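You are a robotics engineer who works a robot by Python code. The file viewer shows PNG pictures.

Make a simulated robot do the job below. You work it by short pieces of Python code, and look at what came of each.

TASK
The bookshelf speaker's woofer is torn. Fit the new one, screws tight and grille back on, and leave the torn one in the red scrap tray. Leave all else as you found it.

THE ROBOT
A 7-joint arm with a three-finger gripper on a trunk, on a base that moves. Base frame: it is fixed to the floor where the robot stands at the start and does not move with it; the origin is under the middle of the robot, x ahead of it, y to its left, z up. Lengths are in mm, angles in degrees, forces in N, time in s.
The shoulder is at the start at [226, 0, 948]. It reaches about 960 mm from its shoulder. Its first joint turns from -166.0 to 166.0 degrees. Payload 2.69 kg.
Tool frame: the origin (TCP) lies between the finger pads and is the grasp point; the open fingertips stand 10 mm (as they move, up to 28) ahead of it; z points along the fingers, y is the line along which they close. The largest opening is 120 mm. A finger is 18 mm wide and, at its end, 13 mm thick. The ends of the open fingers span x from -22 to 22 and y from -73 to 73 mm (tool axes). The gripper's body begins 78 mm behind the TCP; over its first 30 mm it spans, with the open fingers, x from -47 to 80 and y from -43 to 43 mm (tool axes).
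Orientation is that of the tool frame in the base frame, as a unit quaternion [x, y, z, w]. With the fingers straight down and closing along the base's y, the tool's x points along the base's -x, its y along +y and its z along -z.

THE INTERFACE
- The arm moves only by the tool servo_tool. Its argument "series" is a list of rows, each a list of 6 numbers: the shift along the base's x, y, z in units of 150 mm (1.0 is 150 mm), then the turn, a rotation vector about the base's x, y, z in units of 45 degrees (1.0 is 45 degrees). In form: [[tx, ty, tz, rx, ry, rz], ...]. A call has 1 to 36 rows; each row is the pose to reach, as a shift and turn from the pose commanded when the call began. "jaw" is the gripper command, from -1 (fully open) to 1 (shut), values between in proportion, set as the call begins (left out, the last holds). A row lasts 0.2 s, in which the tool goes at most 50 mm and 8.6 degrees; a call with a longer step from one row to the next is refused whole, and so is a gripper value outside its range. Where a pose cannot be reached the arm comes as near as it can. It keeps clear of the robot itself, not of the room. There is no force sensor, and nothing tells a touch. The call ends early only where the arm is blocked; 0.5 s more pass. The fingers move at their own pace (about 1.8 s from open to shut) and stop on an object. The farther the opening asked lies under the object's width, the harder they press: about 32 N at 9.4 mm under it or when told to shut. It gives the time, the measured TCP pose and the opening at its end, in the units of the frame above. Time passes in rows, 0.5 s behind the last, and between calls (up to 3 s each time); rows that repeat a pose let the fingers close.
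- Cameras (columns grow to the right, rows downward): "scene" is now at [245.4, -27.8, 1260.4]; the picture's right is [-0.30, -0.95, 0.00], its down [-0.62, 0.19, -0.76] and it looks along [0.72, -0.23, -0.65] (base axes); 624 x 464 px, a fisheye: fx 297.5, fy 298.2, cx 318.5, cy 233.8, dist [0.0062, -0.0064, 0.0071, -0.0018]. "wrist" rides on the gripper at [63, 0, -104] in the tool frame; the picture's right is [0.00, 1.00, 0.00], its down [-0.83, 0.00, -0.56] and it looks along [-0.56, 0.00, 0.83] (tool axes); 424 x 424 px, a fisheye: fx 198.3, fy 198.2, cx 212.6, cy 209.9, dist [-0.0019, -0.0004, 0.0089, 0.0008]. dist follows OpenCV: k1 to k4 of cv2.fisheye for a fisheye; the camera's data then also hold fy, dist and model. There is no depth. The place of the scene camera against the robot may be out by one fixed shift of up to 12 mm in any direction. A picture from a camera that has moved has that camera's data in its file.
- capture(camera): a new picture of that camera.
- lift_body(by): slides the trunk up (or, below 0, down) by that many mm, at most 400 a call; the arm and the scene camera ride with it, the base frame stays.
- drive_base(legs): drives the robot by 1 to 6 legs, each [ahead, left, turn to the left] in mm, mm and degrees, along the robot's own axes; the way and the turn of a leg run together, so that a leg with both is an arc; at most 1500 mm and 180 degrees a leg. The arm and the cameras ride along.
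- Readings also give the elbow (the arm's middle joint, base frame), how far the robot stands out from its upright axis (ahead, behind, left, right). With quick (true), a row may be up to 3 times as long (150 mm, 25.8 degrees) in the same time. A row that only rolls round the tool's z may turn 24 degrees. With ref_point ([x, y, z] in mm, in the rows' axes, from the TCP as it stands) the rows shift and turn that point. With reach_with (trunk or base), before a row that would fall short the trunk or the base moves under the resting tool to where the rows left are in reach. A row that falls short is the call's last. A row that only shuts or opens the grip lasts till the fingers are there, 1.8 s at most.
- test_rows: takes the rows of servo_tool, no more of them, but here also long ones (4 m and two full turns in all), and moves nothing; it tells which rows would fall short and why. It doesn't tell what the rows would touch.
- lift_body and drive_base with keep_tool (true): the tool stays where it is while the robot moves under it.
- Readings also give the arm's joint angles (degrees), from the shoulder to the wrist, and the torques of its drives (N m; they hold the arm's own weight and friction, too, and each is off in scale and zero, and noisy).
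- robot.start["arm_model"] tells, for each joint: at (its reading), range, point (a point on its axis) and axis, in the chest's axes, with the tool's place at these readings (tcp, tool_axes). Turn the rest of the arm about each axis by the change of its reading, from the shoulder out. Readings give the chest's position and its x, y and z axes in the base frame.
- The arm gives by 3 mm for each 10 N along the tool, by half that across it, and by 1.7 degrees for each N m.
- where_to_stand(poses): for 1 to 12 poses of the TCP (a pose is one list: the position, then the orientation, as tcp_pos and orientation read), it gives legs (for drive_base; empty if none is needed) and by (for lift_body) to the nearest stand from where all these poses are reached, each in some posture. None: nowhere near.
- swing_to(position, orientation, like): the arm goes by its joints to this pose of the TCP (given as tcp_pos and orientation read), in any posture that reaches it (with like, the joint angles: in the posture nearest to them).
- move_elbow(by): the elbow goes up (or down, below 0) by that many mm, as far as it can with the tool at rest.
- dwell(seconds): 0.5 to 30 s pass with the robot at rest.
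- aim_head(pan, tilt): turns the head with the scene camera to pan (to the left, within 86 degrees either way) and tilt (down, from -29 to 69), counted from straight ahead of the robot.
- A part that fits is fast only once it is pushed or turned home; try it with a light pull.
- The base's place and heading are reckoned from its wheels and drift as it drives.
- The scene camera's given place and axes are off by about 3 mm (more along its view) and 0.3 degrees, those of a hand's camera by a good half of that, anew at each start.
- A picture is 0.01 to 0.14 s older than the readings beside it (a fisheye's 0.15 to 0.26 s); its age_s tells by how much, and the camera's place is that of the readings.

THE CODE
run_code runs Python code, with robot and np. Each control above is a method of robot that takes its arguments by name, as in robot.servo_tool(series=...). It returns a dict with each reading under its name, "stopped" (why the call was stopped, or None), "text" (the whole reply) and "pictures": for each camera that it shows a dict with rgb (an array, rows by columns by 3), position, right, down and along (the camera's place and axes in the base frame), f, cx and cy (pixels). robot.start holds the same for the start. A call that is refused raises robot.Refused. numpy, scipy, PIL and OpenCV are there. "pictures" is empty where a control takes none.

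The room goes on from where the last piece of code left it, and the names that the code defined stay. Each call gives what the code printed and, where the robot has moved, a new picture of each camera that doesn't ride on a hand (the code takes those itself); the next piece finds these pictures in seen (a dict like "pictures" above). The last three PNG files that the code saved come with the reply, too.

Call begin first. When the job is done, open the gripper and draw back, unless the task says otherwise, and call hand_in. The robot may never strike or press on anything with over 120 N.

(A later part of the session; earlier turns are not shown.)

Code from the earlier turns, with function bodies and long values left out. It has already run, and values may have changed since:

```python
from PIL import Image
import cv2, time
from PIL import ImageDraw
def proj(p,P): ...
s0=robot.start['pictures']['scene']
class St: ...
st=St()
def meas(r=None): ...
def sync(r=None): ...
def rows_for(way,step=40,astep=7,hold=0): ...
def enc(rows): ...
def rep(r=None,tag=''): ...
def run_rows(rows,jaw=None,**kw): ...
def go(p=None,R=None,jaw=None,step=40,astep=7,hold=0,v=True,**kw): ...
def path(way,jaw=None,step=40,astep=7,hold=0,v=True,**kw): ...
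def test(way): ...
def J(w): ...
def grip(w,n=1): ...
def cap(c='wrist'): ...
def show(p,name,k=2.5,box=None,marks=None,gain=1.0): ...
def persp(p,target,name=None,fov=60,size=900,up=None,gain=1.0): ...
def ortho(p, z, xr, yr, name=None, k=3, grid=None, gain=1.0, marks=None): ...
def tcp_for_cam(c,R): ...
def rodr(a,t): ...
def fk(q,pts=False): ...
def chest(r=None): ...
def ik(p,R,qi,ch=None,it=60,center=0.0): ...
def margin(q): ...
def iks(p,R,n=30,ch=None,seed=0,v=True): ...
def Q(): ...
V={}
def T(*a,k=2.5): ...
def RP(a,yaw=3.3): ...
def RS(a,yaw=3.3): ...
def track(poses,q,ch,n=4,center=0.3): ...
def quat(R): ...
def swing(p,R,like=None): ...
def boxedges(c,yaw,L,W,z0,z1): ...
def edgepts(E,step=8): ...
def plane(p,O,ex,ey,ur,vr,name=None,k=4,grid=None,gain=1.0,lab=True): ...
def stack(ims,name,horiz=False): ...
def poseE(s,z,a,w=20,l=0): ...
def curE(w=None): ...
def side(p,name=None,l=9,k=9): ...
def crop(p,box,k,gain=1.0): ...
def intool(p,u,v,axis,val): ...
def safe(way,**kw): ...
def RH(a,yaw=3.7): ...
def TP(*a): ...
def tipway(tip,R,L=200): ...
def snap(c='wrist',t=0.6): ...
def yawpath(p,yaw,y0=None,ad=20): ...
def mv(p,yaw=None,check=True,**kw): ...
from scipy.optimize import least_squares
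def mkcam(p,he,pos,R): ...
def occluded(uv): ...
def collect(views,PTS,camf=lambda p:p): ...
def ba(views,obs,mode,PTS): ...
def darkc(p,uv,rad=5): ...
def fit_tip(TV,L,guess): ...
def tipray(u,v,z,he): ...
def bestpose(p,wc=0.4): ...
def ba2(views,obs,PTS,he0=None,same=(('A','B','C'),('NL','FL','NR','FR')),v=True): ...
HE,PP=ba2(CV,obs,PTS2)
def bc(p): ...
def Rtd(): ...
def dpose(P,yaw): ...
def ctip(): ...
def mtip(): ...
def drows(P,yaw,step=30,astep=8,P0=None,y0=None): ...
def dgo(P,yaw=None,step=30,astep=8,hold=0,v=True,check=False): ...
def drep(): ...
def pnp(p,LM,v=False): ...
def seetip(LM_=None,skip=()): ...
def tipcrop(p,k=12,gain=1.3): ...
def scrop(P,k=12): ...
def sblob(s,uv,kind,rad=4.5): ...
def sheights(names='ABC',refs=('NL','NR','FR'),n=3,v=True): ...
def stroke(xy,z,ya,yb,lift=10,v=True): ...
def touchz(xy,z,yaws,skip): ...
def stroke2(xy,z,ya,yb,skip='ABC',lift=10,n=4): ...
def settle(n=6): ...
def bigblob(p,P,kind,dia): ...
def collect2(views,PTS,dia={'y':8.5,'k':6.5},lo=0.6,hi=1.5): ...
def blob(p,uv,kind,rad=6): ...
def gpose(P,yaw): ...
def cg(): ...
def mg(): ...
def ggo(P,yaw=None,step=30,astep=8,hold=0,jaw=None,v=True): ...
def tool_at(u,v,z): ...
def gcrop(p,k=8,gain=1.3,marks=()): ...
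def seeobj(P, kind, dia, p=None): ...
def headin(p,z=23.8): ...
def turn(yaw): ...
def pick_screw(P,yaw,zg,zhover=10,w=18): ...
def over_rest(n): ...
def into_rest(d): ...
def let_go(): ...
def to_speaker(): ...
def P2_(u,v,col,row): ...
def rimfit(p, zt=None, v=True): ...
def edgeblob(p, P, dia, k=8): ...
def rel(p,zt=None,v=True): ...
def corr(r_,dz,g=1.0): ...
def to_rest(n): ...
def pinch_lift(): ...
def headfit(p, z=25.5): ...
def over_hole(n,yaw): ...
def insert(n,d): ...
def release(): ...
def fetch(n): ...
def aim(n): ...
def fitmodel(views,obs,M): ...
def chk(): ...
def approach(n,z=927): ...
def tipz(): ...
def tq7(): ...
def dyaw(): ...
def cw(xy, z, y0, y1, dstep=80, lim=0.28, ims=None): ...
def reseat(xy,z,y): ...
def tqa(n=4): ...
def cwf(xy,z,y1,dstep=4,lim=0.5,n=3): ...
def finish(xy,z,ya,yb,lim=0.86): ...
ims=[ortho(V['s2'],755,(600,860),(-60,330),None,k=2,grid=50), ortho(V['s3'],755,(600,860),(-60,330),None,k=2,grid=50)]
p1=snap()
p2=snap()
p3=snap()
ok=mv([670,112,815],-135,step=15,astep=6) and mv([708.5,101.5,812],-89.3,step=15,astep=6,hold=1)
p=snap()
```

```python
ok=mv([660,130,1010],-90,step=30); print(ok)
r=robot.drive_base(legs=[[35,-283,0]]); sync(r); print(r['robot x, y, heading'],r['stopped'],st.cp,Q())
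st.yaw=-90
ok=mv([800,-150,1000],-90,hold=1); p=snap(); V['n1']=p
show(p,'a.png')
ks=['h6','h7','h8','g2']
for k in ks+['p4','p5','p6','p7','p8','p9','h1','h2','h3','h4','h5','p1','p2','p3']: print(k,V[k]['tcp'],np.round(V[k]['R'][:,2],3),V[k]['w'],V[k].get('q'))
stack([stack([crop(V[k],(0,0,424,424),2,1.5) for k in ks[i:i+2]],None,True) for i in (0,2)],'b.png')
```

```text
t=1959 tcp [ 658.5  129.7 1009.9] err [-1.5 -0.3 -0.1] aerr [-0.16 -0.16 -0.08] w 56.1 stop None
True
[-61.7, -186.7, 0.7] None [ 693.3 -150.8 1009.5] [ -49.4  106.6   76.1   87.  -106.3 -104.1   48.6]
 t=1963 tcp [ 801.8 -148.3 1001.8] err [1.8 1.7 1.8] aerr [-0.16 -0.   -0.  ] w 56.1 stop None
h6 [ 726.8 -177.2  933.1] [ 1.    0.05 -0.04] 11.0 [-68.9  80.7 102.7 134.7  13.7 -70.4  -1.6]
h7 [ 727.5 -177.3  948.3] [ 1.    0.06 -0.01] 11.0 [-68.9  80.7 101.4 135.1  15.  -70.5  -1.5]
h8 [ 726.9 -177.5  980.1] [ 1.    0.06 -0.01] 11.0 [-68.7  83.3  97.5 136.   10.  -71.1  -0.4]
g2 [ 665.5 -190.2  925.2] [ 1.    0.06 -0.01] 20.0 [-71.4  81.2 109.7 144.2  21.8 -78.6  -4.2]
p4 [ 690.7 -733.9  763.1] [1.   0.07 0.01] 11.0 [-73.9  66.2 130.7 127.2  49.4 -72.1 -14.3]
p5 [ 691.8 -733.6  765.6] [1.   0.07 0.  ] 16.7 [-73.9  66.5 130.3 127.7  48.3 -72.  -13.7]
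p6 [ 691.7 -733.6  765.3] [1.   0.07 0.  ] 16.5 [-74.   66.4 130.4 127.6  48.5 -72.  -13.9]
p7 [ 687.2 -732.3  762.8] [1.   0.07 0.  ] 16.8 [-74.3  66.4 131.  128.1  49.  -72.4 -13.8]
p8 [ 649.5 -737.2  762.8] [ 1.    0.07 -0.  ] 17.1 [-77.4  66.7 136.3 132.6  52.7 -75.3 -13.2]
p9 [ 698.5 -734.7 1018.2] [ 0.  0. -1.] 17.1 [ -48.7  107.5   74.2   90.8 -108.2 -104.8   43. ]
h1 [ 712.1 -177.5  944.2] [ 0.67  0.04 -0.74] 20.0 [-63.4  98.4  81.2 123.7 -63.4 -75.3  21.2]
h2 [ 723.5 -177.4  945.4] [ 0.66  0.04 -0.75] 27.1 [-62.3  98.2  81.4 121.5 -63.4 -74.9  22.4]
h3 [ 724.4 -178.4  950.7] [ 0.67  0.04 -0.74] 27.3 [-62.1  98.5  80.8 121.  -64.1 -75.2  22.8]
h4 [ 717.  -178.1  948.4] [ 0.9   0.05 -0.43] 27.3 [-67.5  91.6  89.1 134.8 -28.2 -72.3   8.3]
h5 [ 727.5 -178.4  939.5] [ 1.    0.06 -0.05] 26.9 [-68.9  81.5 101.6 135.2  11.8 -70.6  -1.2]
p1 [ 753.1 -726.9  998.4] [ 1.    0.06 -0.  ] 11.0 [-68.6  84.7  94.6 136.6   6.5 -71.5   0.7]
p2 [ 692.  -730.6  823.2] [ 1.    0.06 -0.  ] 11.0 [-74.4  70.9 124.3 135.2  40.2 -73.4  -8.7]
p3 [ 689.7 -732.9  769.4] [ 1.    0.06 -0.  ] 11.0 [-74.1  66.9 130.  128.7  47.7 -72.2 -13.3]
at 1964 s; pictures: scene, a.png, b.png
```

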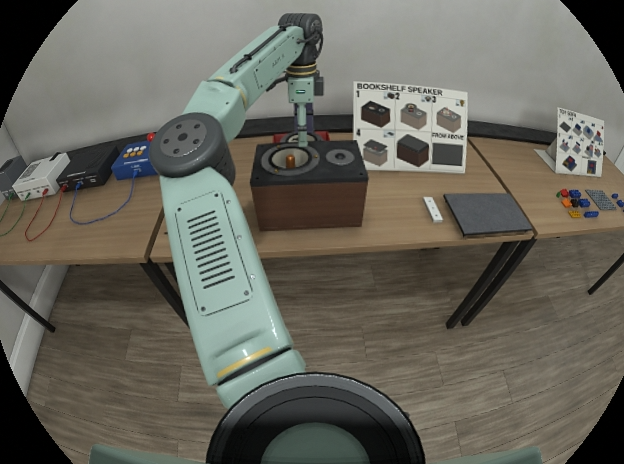

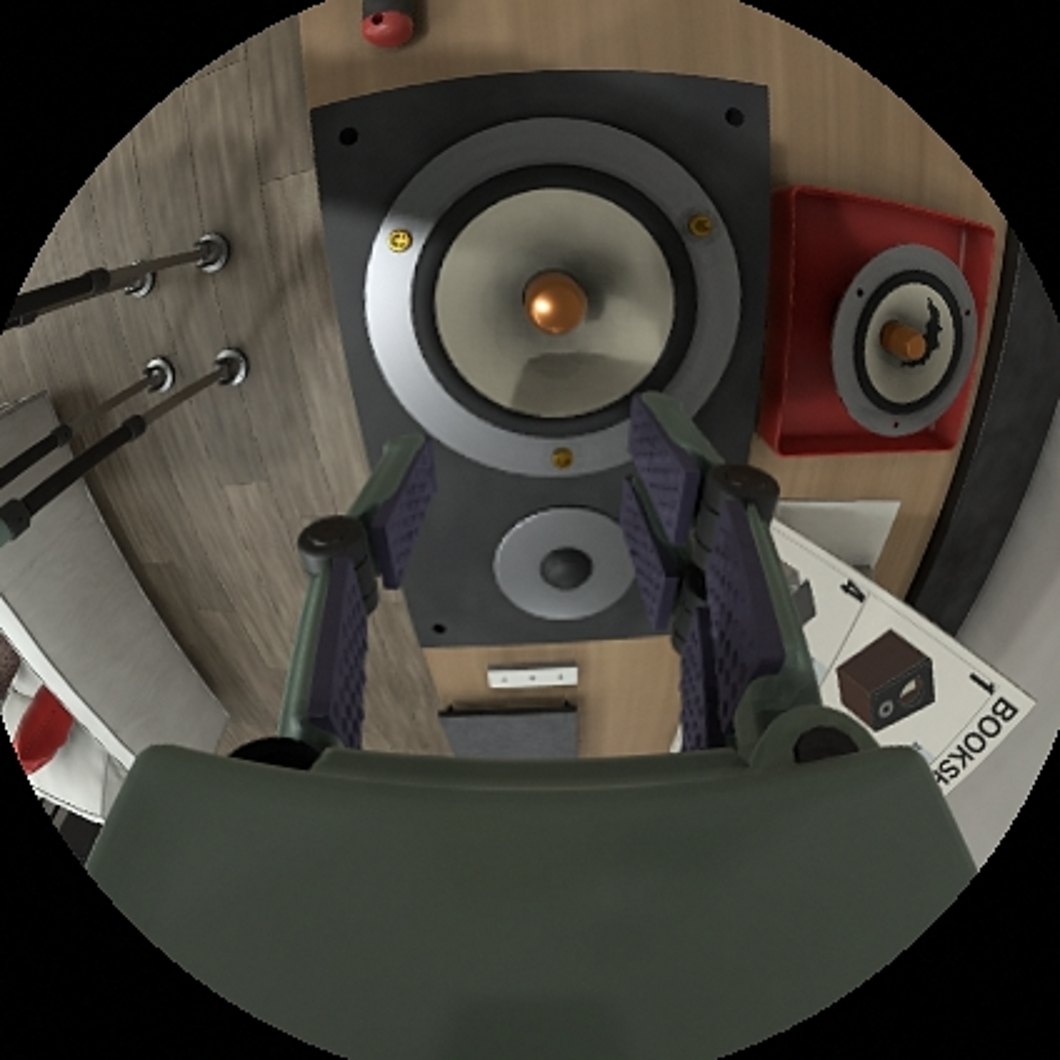

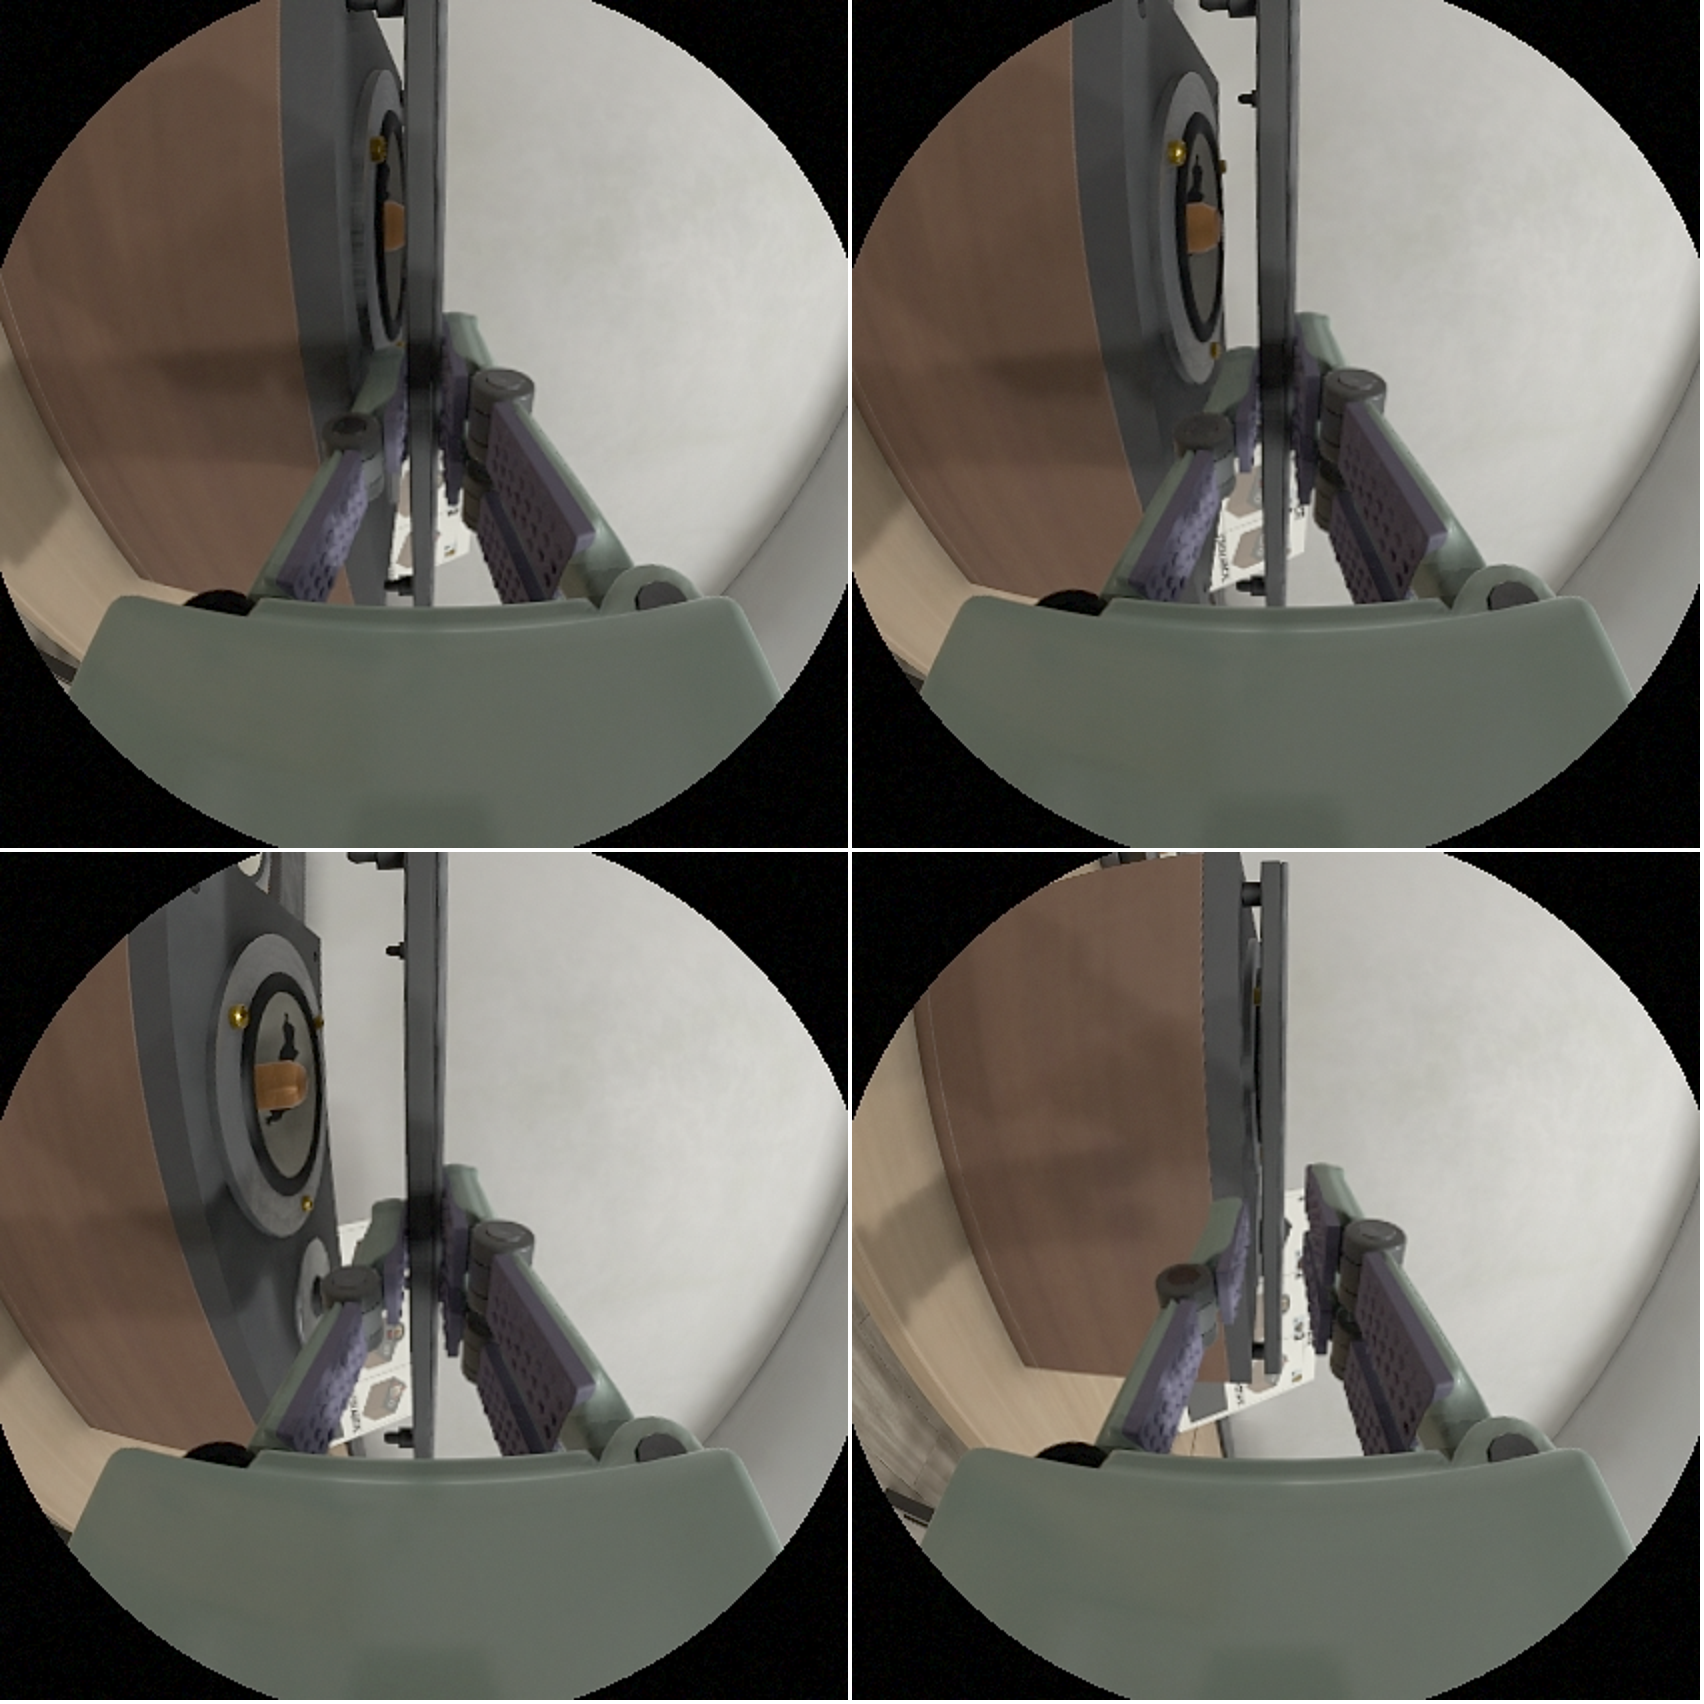

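```python
ok=safe([([740,-177,1010],RS(70,3.3)),([727,-177,1000],RS(35,3.3)),([727,-177.4,980],RS(0,3.3))],step=25,astep=6,hold=2,jaw=J(11)); print(ok,Q())
p8_=snap(); V['n8']=p8_
if ok: safe([([727,-177.4,948],RS(0,3.3))],step=8,hold=2)
p7_=snap(); V['n7']=p7_
stack([crop(q_,(120,0,230,220),4,1.6) for q_ in (p7_,V['h7'],p8_,V['h8'])],'a.png',True)
sc=cap('scene'); crop(sc,(345,75,475,180),8).save('b.png')
```

```text
t=1968 tcp [ 726.5 -175.2  982.5] err [-0.5  2.2  2.5] aerr [-0.28 -0.29 -0.03] w 11.0 stop None
True [-67.4  87.1  98.  136.5   9.1 -72.6  -3.8]
 t=1970 tcp [ 727.  -175.2  949.9] err [0.  2.2 1.9] aerr [-0.16 -0.29  0.08] w 11.0 stop None
at 1971 s; pictures: scene, a.png, b.png
```

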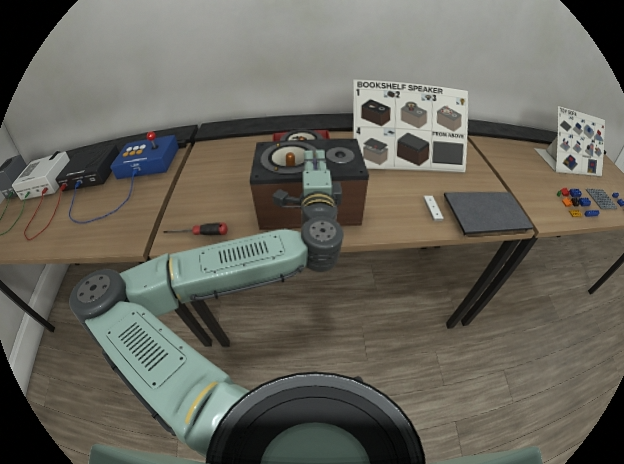

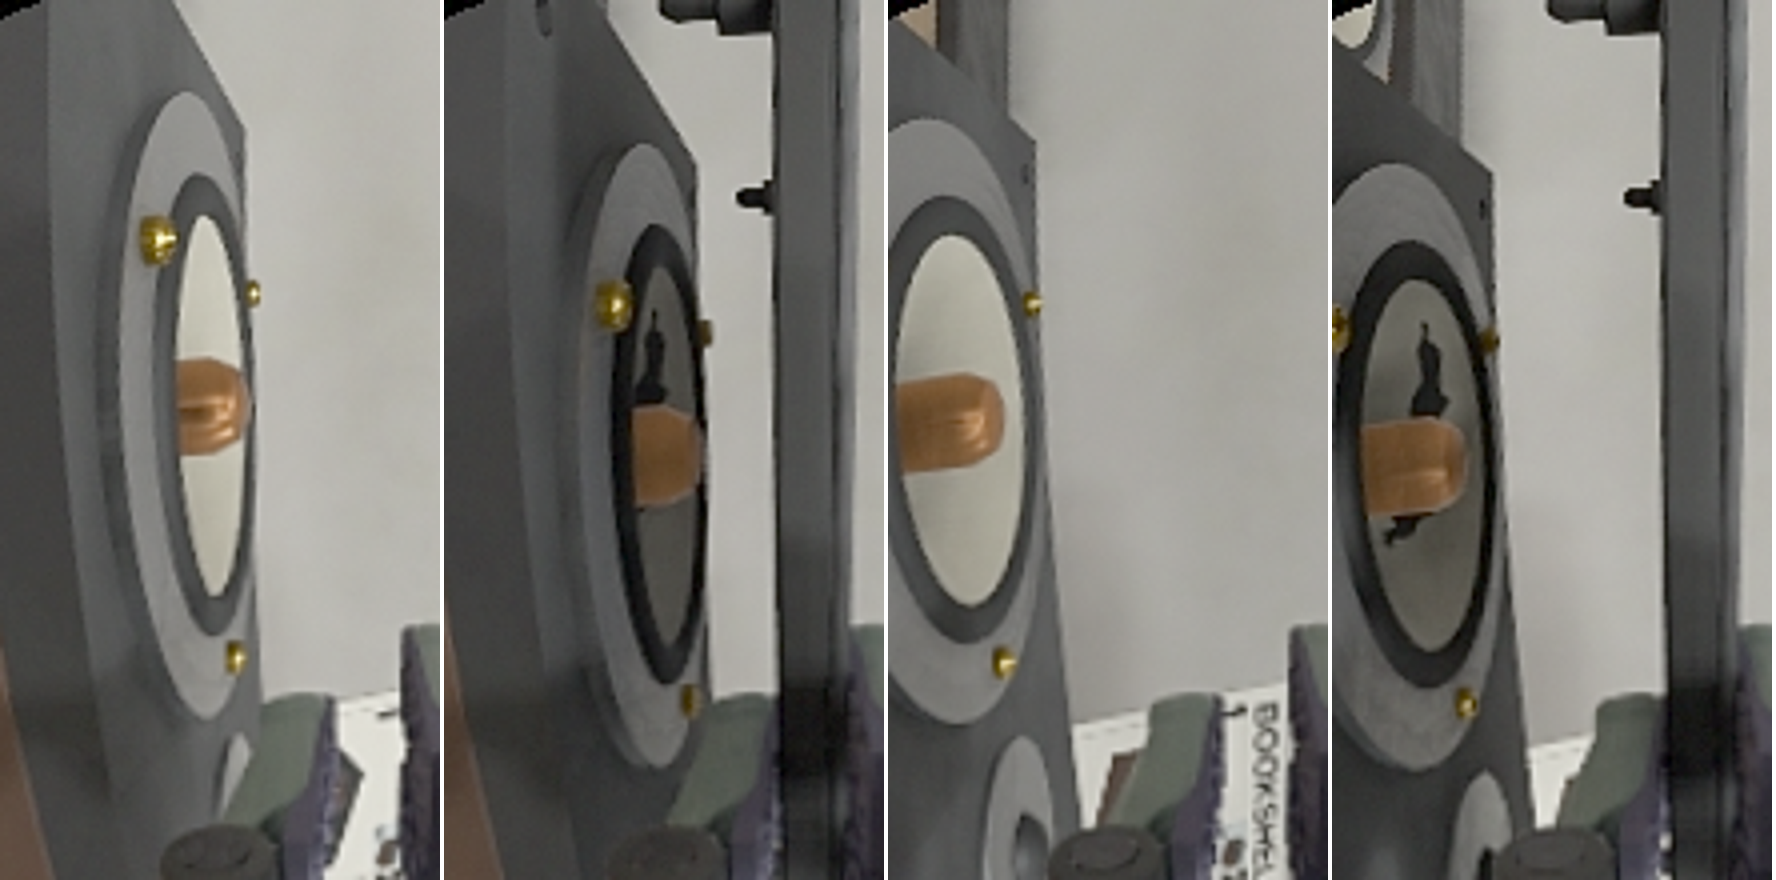

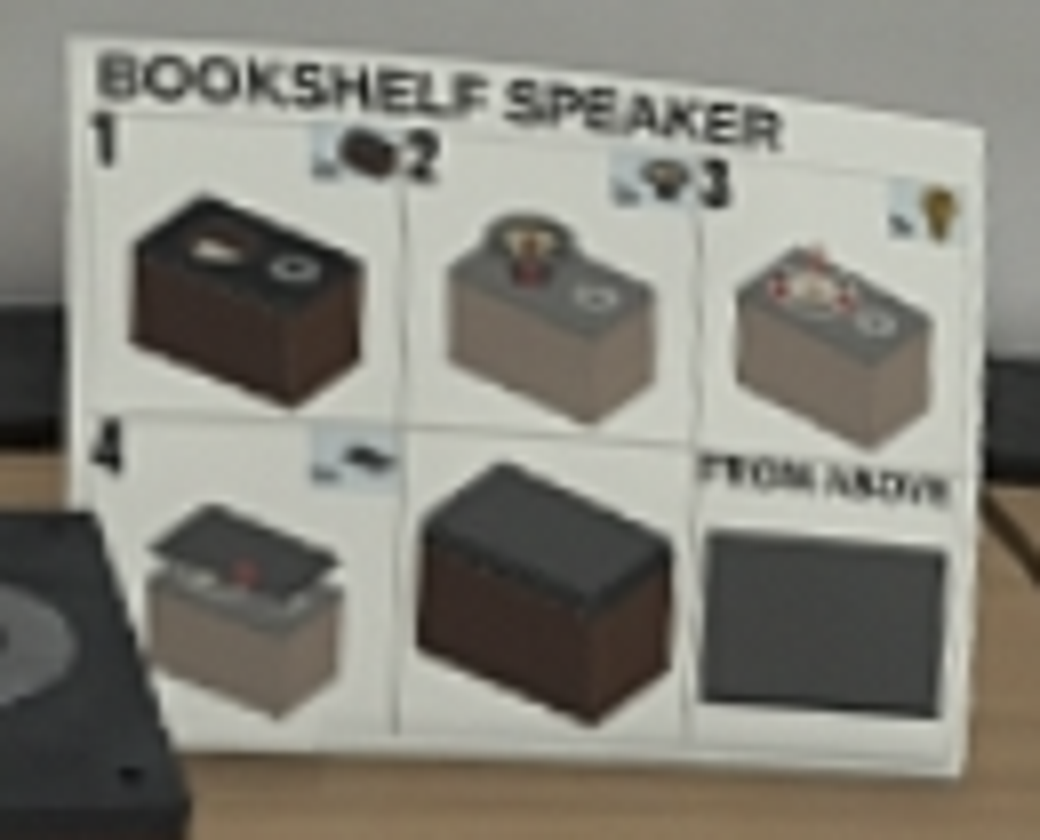

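```python
ok=safe([([715,-177,990],RS(0,3.3)),([700,-177,1010],RS(45,3.3)),([680,-177,1020],RS(90,3.3))],step=25,astep=6); print(ok,Q())
r=robot.drive_base(legs=[[16,-543,0]]); sync(r); print(r['robot x, y, heading'],r['stopped'],st.cp,Q())
st.yaw=-86.7
mv([698.5,-725,1018],-90,hold=1); settle(4)
p=snap(); V['q1']=p
stack([ortho(bc(p),766,(650,900),(-900,-500),None,k=2,grid=50),ortho(V['p9'],766,(650,900),(-900,-500),None,k=2,grid=50)],'a.png',True)
stack([stack([crop(V[k],(0,0,424,424),2,1.5) for k in ks_],None,True) for ks_ in (['p4','p5'],['p7','p8'])],'b.png')
```

```text
t=1974 tcp [ 680.8 -175.4 1021.2] err [0.8 1.6 1.2] aerr [-0.32 -0.01 -0.06] w 11.0 stop None
True [ -48.6  109.9   76.    88.5 -110.4 -103.5   42.3]
[-39.9, -730.5, 0.8] None [ 702.2 -714.8 1021. ] [ -48.7  109.9   76.    88.9 -110.3 -103.4   42.1]
 t=1980 tcp [ 700.1 -725.7 1020.1] err [ 1.6 -0.7  2.1] aerr [-0.24 -0.08  0.16] w 11.0 stop None
offset [ 0.28 -0.59  0.73] [0.47 0.52 0.99] [-0.23 -0.08  0.2 ]
at 1986 s; pictures: scene, a.png, b.png
```

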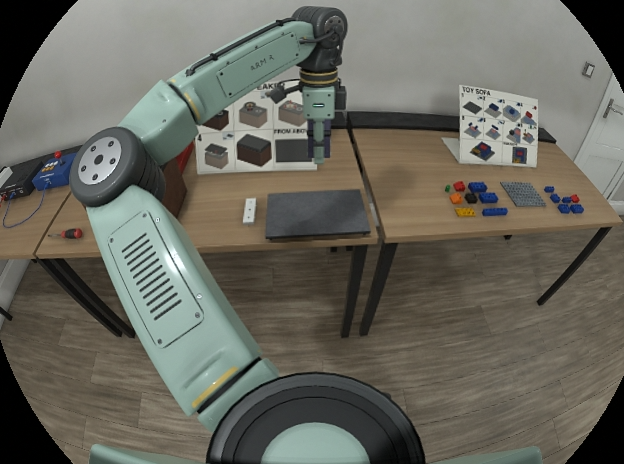

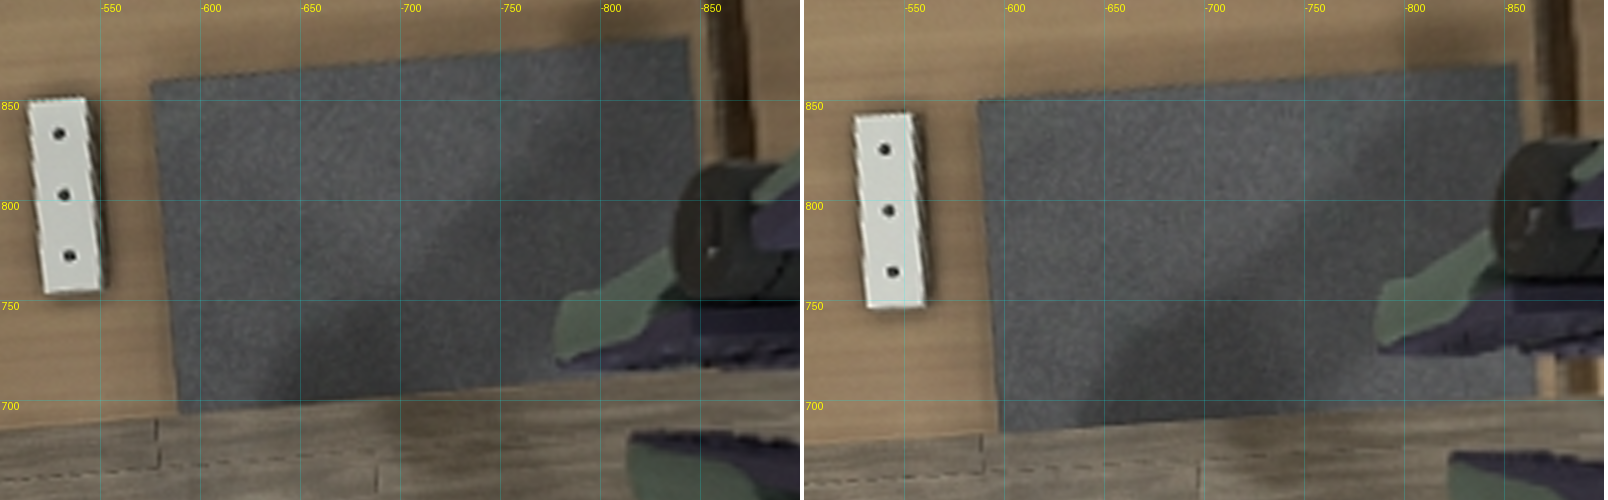

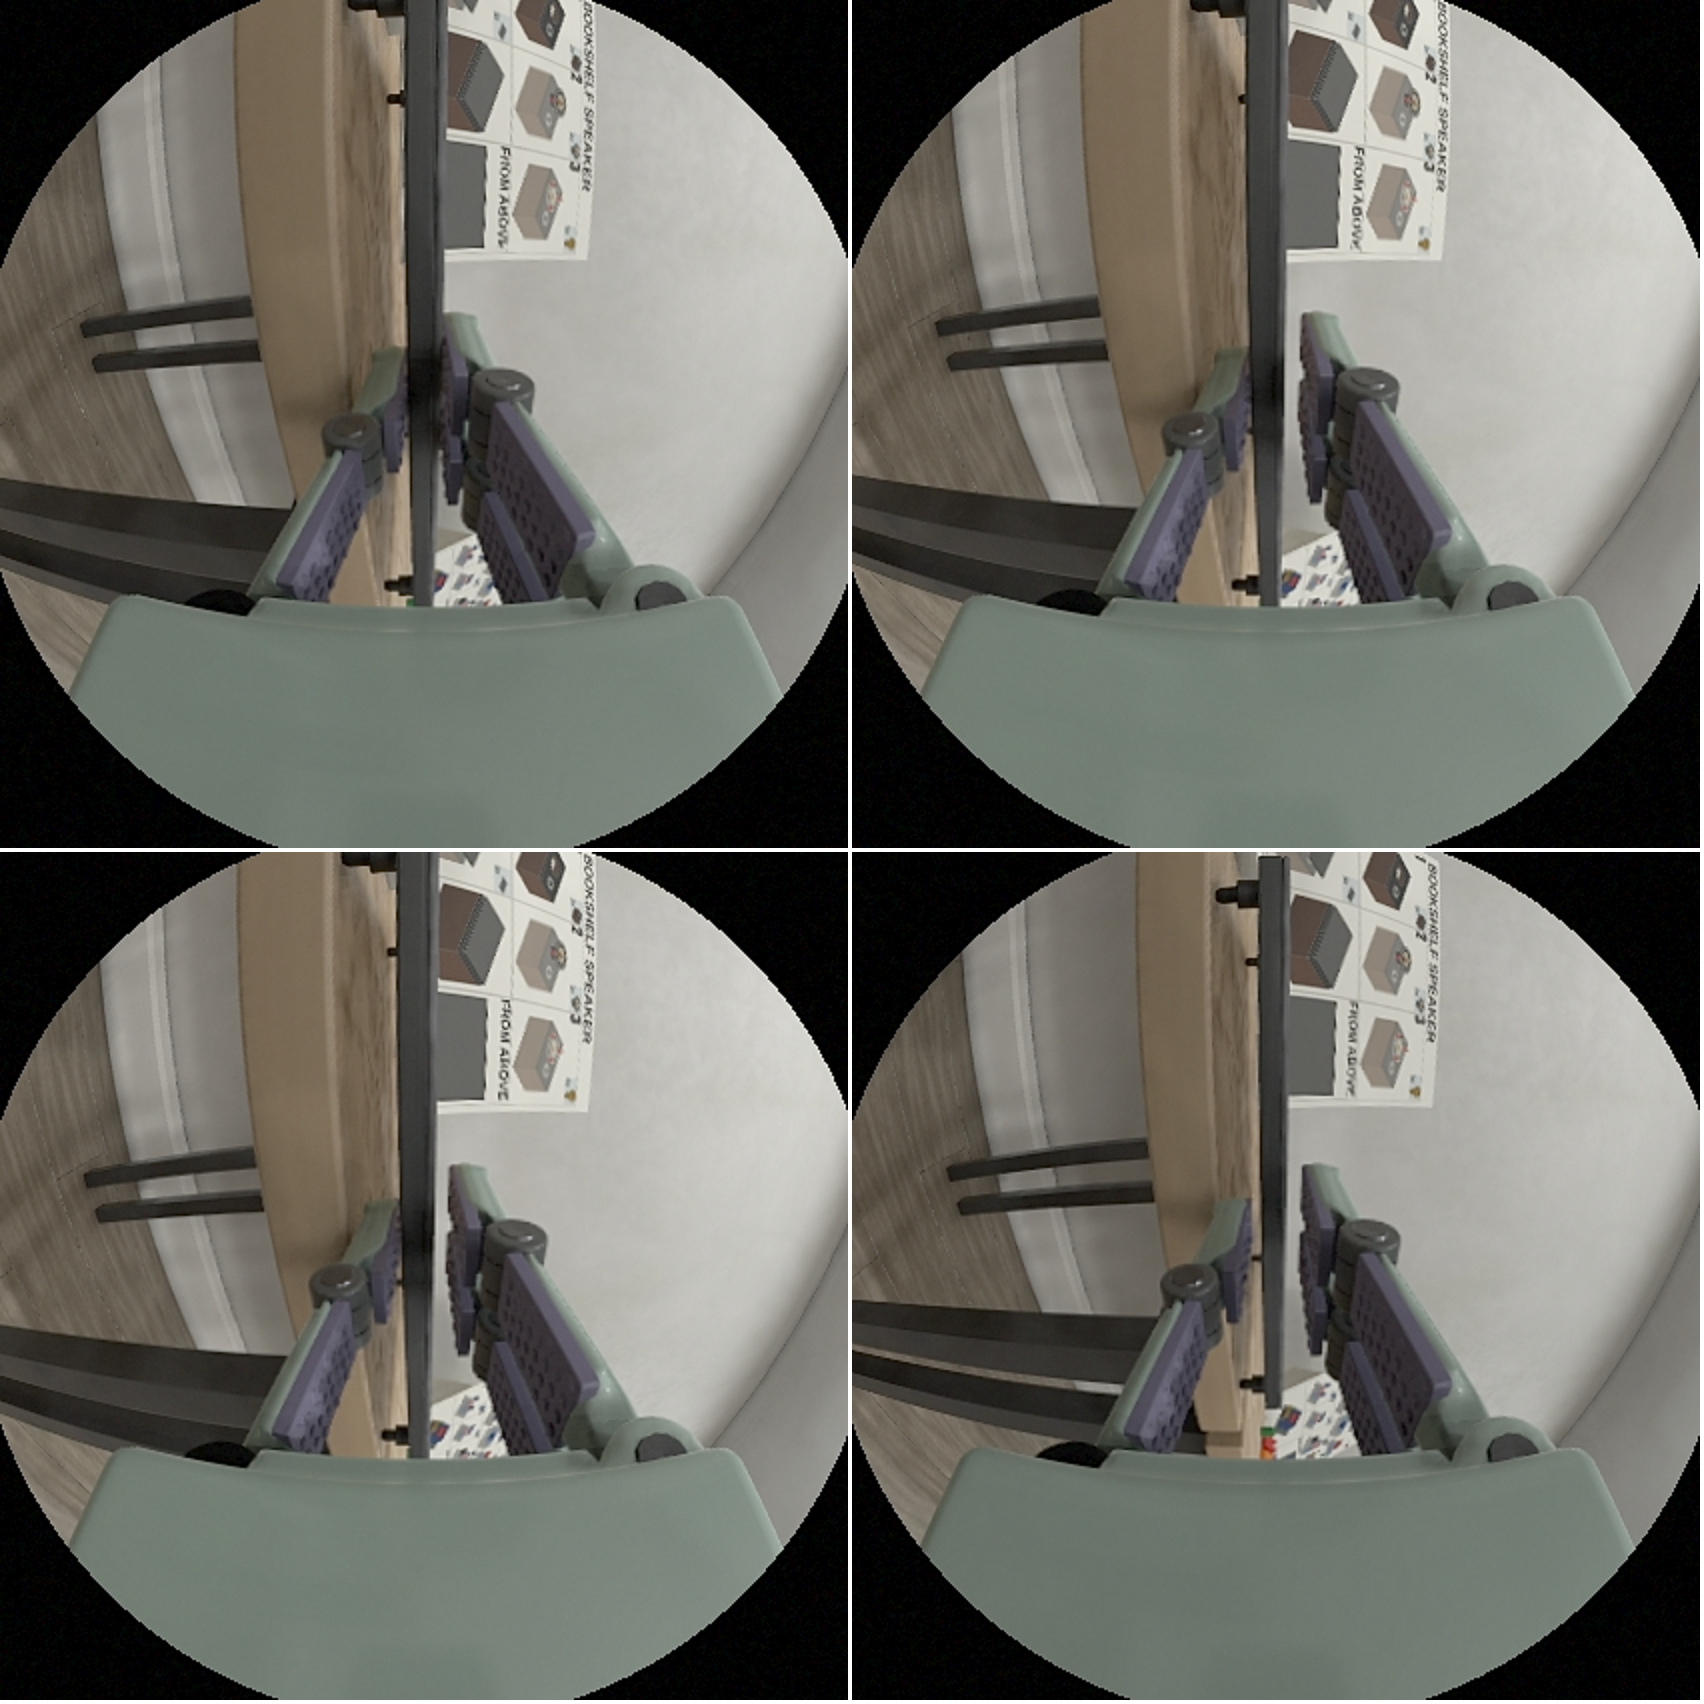

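```python
GY=4.7
ok=safe([([720,-724,960],RS(50,GY)),([730,-723,880],RS(0,GY)),([662,-728.6,812],RS(0,GY))],step=25,astep=6,jaw=J(17)); print(ok,Q())
if ok: ok=safe([([662,-728.6,764],RS(0,GY))],step=8,hold=2); print(ok,Q(),st.r['elbow'])
p=snap(); V['q2']=p; print(bestpose(p)[0])
stack([crop(q_,(160,0,260,300),4,1.6) for q_ in (p,V['p8'])],'a.png',True)
```

```text
t=1990 tcp [ 662.4 -729.1  813.1] err [ 0.4 -0.5  1.1] aerr [-0.06  0.17  0.29] w 17.0 stop None
True [-67.2  77.8 130.4 138.   40.6 -85.3 -15.5]
 t=1992 tcp [ 662.4 -727.7  763.3] err [ 0.4  0.9 -0.7] aerr [-0.06  0.17  0.29] w 17.0 stop None
True [-66.3  73.8 135.3 131.8  46.2 -84.6 -18.9] [342.8, -425.1, 902.4]
[ 662.5  -728.21  763.94]
at 1992 s; pictures: scene, a.png
```

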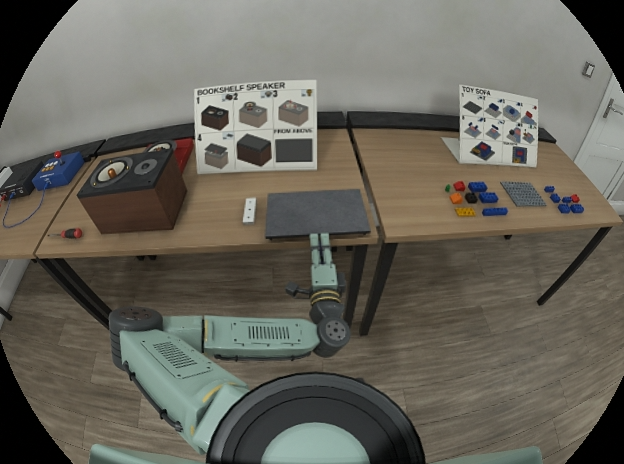

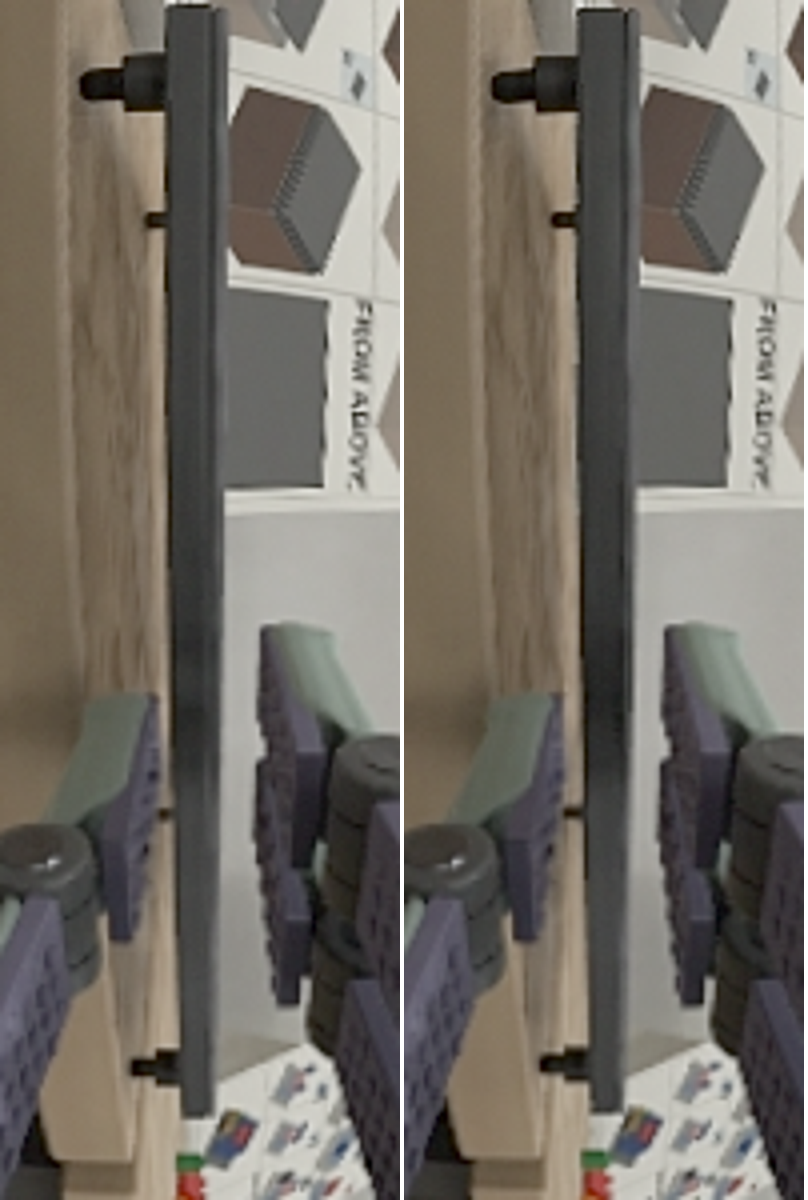

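```python
go([662,-728.6,762.6],RS(0,GY),step=1,hold=2); p=snap(); V['q3']=p
def tcam(p):  # camera in the tool frame
    return mkcam(p,HE,np.zeros(3),np.eye(3))
CT=np.asarray(tcam(p)['position']); print('cam in tool',CT)
def cyl(p,th,el):
    # th: bearing about tool y (deg, + toward tool x), el: tool y per unit range
    c=tcam(p); TH,EL=np.meshgrid(np.radians(th),el)
    P=CT+100*np.stack([np.sin(TH),EL,np.cos(TH)],-1); uv=proj(c,P).astype(np.float32)
    return cv2.remap(p['rgb'],uv[...,0],uv[...,1],cv2.INTER_CUBIC)
def pano(p,th=(32,-62),el=(0.10,-0.32),k=18,gain=1.6):
    t=np.arange(th[0],th[1],-1/k); e=np.arange(el[0],el[1],-np.radians(1/k))
    a=cyl(p,t,e); a=np.clip(255*(a/255.)**(1/gain),0,255).astype(np.uint8); im=Image.fromarray(a); d=ImageDraw.Draw(im,'RGBA')
    for x in range(int(th[0]),int(th[1]),-1):
        if x%5==0: u=(th[0]-x)*k; d.line([u,0,u,12],fill=(255,255,0,255)); d.text((u+2,2),str(x),fill=(255,0,0))
    for y in np.arange(-0.5,0.5,0.05):
        v=(el[0]-y)/np.radians(1/k)
        if 0<v<im.height: d.line([0,v,10,v],fill=(255,255,0,255)); d.text((12,v-5),'%.2f'%y,fill=(255,0,0))
    return im
stack([pano(q_) for q_ in (p,V['p8'],V['h7'],V['h8'])],'a.png')
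```

```text
t=1993 tcp [ 662.4 -728.9  762.3] err [ 0.4 -0.3 -0.3] aerr [-0.06  0.17  0.29] w 17.0 stop None
cam in tool [  64.59    0.71 -103.74]
at 1994 s; pictures: scene, a.png
```

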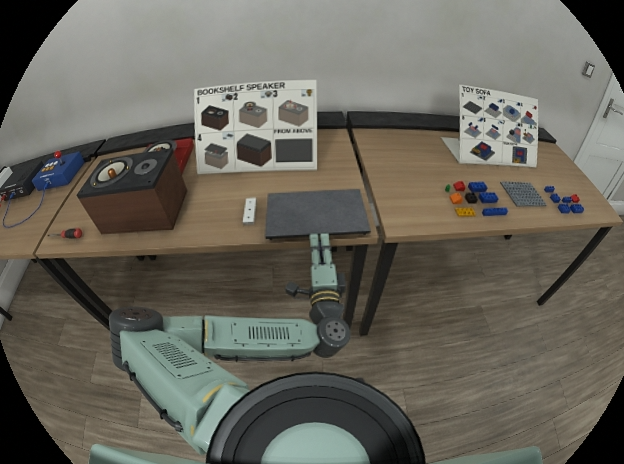

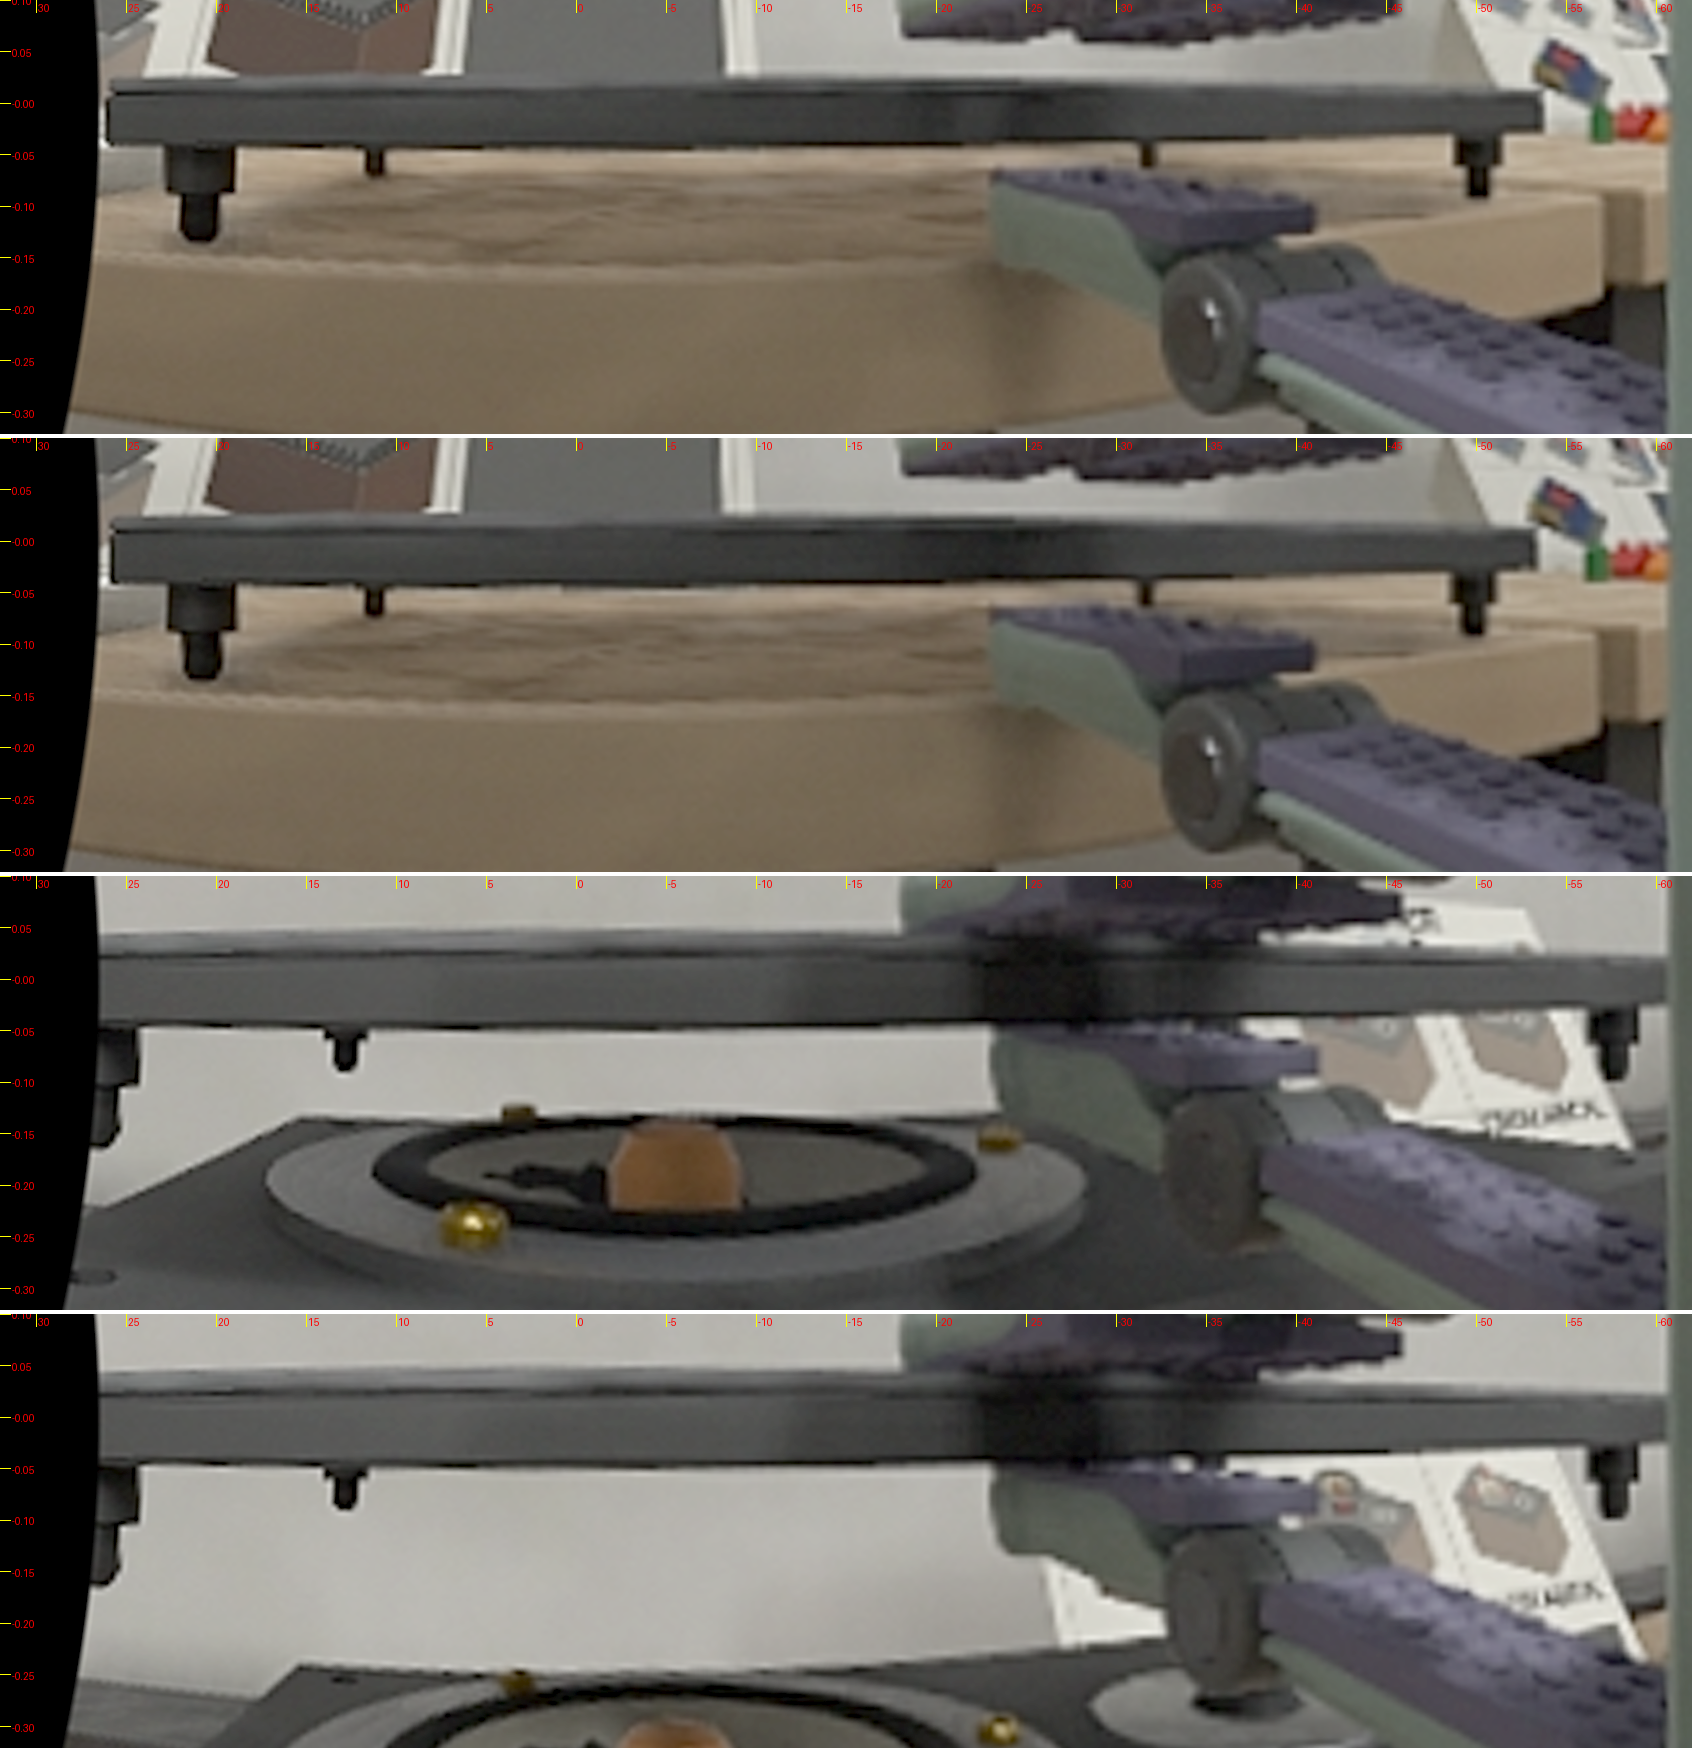

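```python
def pinb(p,th0,e0,e1,hw=2.2):
    t=np.arange(th0-hw,th0+hw,0.02); g=cyl(p,t,np.linspace(e0,e1,9)).astype(float).mean((0,2))
    i0=np.argmin(cv2.GaussianBlur(g[None],(0,0),12)[0]); lo=g[max(0,i0-8):i0+8].mean(); out=[]
    for s in (-1,1):
        seg=g[i0::s]; hi=np.max(seg[:int(hw*0.9/0.02)]); th=(lo+hi)/2; j=np.argmax(seg>th)
        f=(th-seg[j-1])/(seg[j]-seg[j-1]); out.append(t[i0]+s*(j-1+f)*0.02)
    return np.mean(out),out[1]-out[0]
PINS={'NL':(123.75,0),'FL':(123.75,145.6),'FR':(-123.75,145.6),'NR':(-123.75,0)}
def pinpos(x,k):
    a=np.radians(x[2]); u,w=PINS[k]
    return np.array([x[0]+u*np.cos(a)+w*np.sin(a), x[1]-u*np.sin(a)+w*np.cos(a)])
def bear(q): return np.degrees(np.arctan2(q[0]-CT[0],q[1]-CT[2]))
def resect(B):
    s=least_squares(lambda x:[bear(pinpos(x,k))-b for k,b in B.items()],[0,30,0])
    print('grille in tool: x %.2f z %.2f yaw %.2f'%tuple(s.x),'res',np.round(s.fun,3),'sd/0.04deg',np.round(0.04*np.sqrt(np.diag(np.linalg.inv(s.jac.T@s.jac))),2)); return s.x
for q_ in (p,V['p8'],V['q2']):
    dz=0 if q_ is not V['q2'] else -0.008
    m={'NL':pinb(q_,21,-0.10+dz,-0.12+dz),'FL':pinb(q_,11.2,-0.052+dz/2,-0.062+dz/2,1.5),'FR':pinb(q_,-31.7,-0.044+dz/2,-0.052+dz/2,1.3),'NR':pinb(q_,-50,-0.068+dz/2,-0.08+dz/2,1.5)}
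    print({k:np.round(v,2) for k,v in m.items()}); resect({k:v[0] for k,v in m.items()})
for q_ in (V['h7'],V['h8']):
    m={'FL':pinb(q_,12.9,-0.065,-0.078,1.5),'NR':pinb(q_,-57.6,-0.074,-0.088,1.5)}
    print({k:np.round(v,2) for k,v in m.items()}); B={k:v[0] for k,v in m.items()}; B['NL']=25.4+np.degrees(2.95/133); resect(B)
```

```text
{'NL': array([20.93,  2.32]), 'FL': array([11.19,  1.24]), 'FR': array([-31.78,   1.  ]), 'NR': array([-50.1 ,   1.43])}
grille in tool: x 0.82 z 53.13 yaw -0.01 res [-0.01  0.02 -0.02  0.01] sd/0.04deg [0.22 0.23 0.11]
{'NL': array([20.76,  2.3 ]), 'FL': array([11.22,  1.2 ]), 'FR': array([-31.61,   1.  ]), 'NR': array([-49.81,   1.55])}
grille in tool: x 0.68 z 54.50 yaw 0.15 res [-0.    0.01 -0.01  0.  ] sd/0.04deg [0.22 0.23 0.11]
{'NL': array([20.96,  2.29]), 'FL': array([11.2 ,  1.25]), 'FR': array([-31.78,   0.98]), 'NR': array([-50.08,   1.44])}
grille in tool: x 1.01 z 53.20 yaw -0.07 res [-0.01  0.02 -0.02  0.01] sd/0.04deg [0.22 0.23 0.11]
{'FL': array([12.82,  1.44]), 'NR': array([-57.58,   1.81])}
grille in tool: x 0.32 z 15.18 yaw 0.23 res [-0.  0. -0.] sd/0.04deg [0.28 0.21 0.13]
{'FL': array([12.82,  1.44]), 'NR': array([-57.6 ,   1.77])}
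grille in tool: x 0.26 z 15.08 yaw 0.25 res [-0.  0. -0.] sd/0.04deg [0.28 0.21 0.13]
at 1994 s; pictures: none, as the robot has not moved
```

```python
R=RS(0,GY); P0=np.array([662,-728.6,763.9])+R@[4.4,0,0]
go(P0,R,step=2); go(P0+R@[0,0,20],R,step=4,hold=1); pa=snap()
go(P0+R@[0,0,34],R,step=3,hold=2); pb=snap()
stack([pano(q_) for q_ in (pa,pb)],'a.png')
```

```text
t=1995 tcp [ 661.4 -723.8  765.5] err [-0.24  0.41  1.6 ] aerr [-0.12  0.11  0.23] w 17.0 stop None
 t=1996 tcp [ 681.9 -722.6  763.1] err [ 0.33 -0.02 -0.8 ] aerr [-0.12  0.11  0.23] w 17.0 stop None
 t=1998 tcp [ 695.4 -721.8  764.8] err [-0.13 -0.37  0.9 ] aerr [-0.12  0.11  0.23] w 17.0 stop None
at 1999 s; pictures: scene, a.png
```

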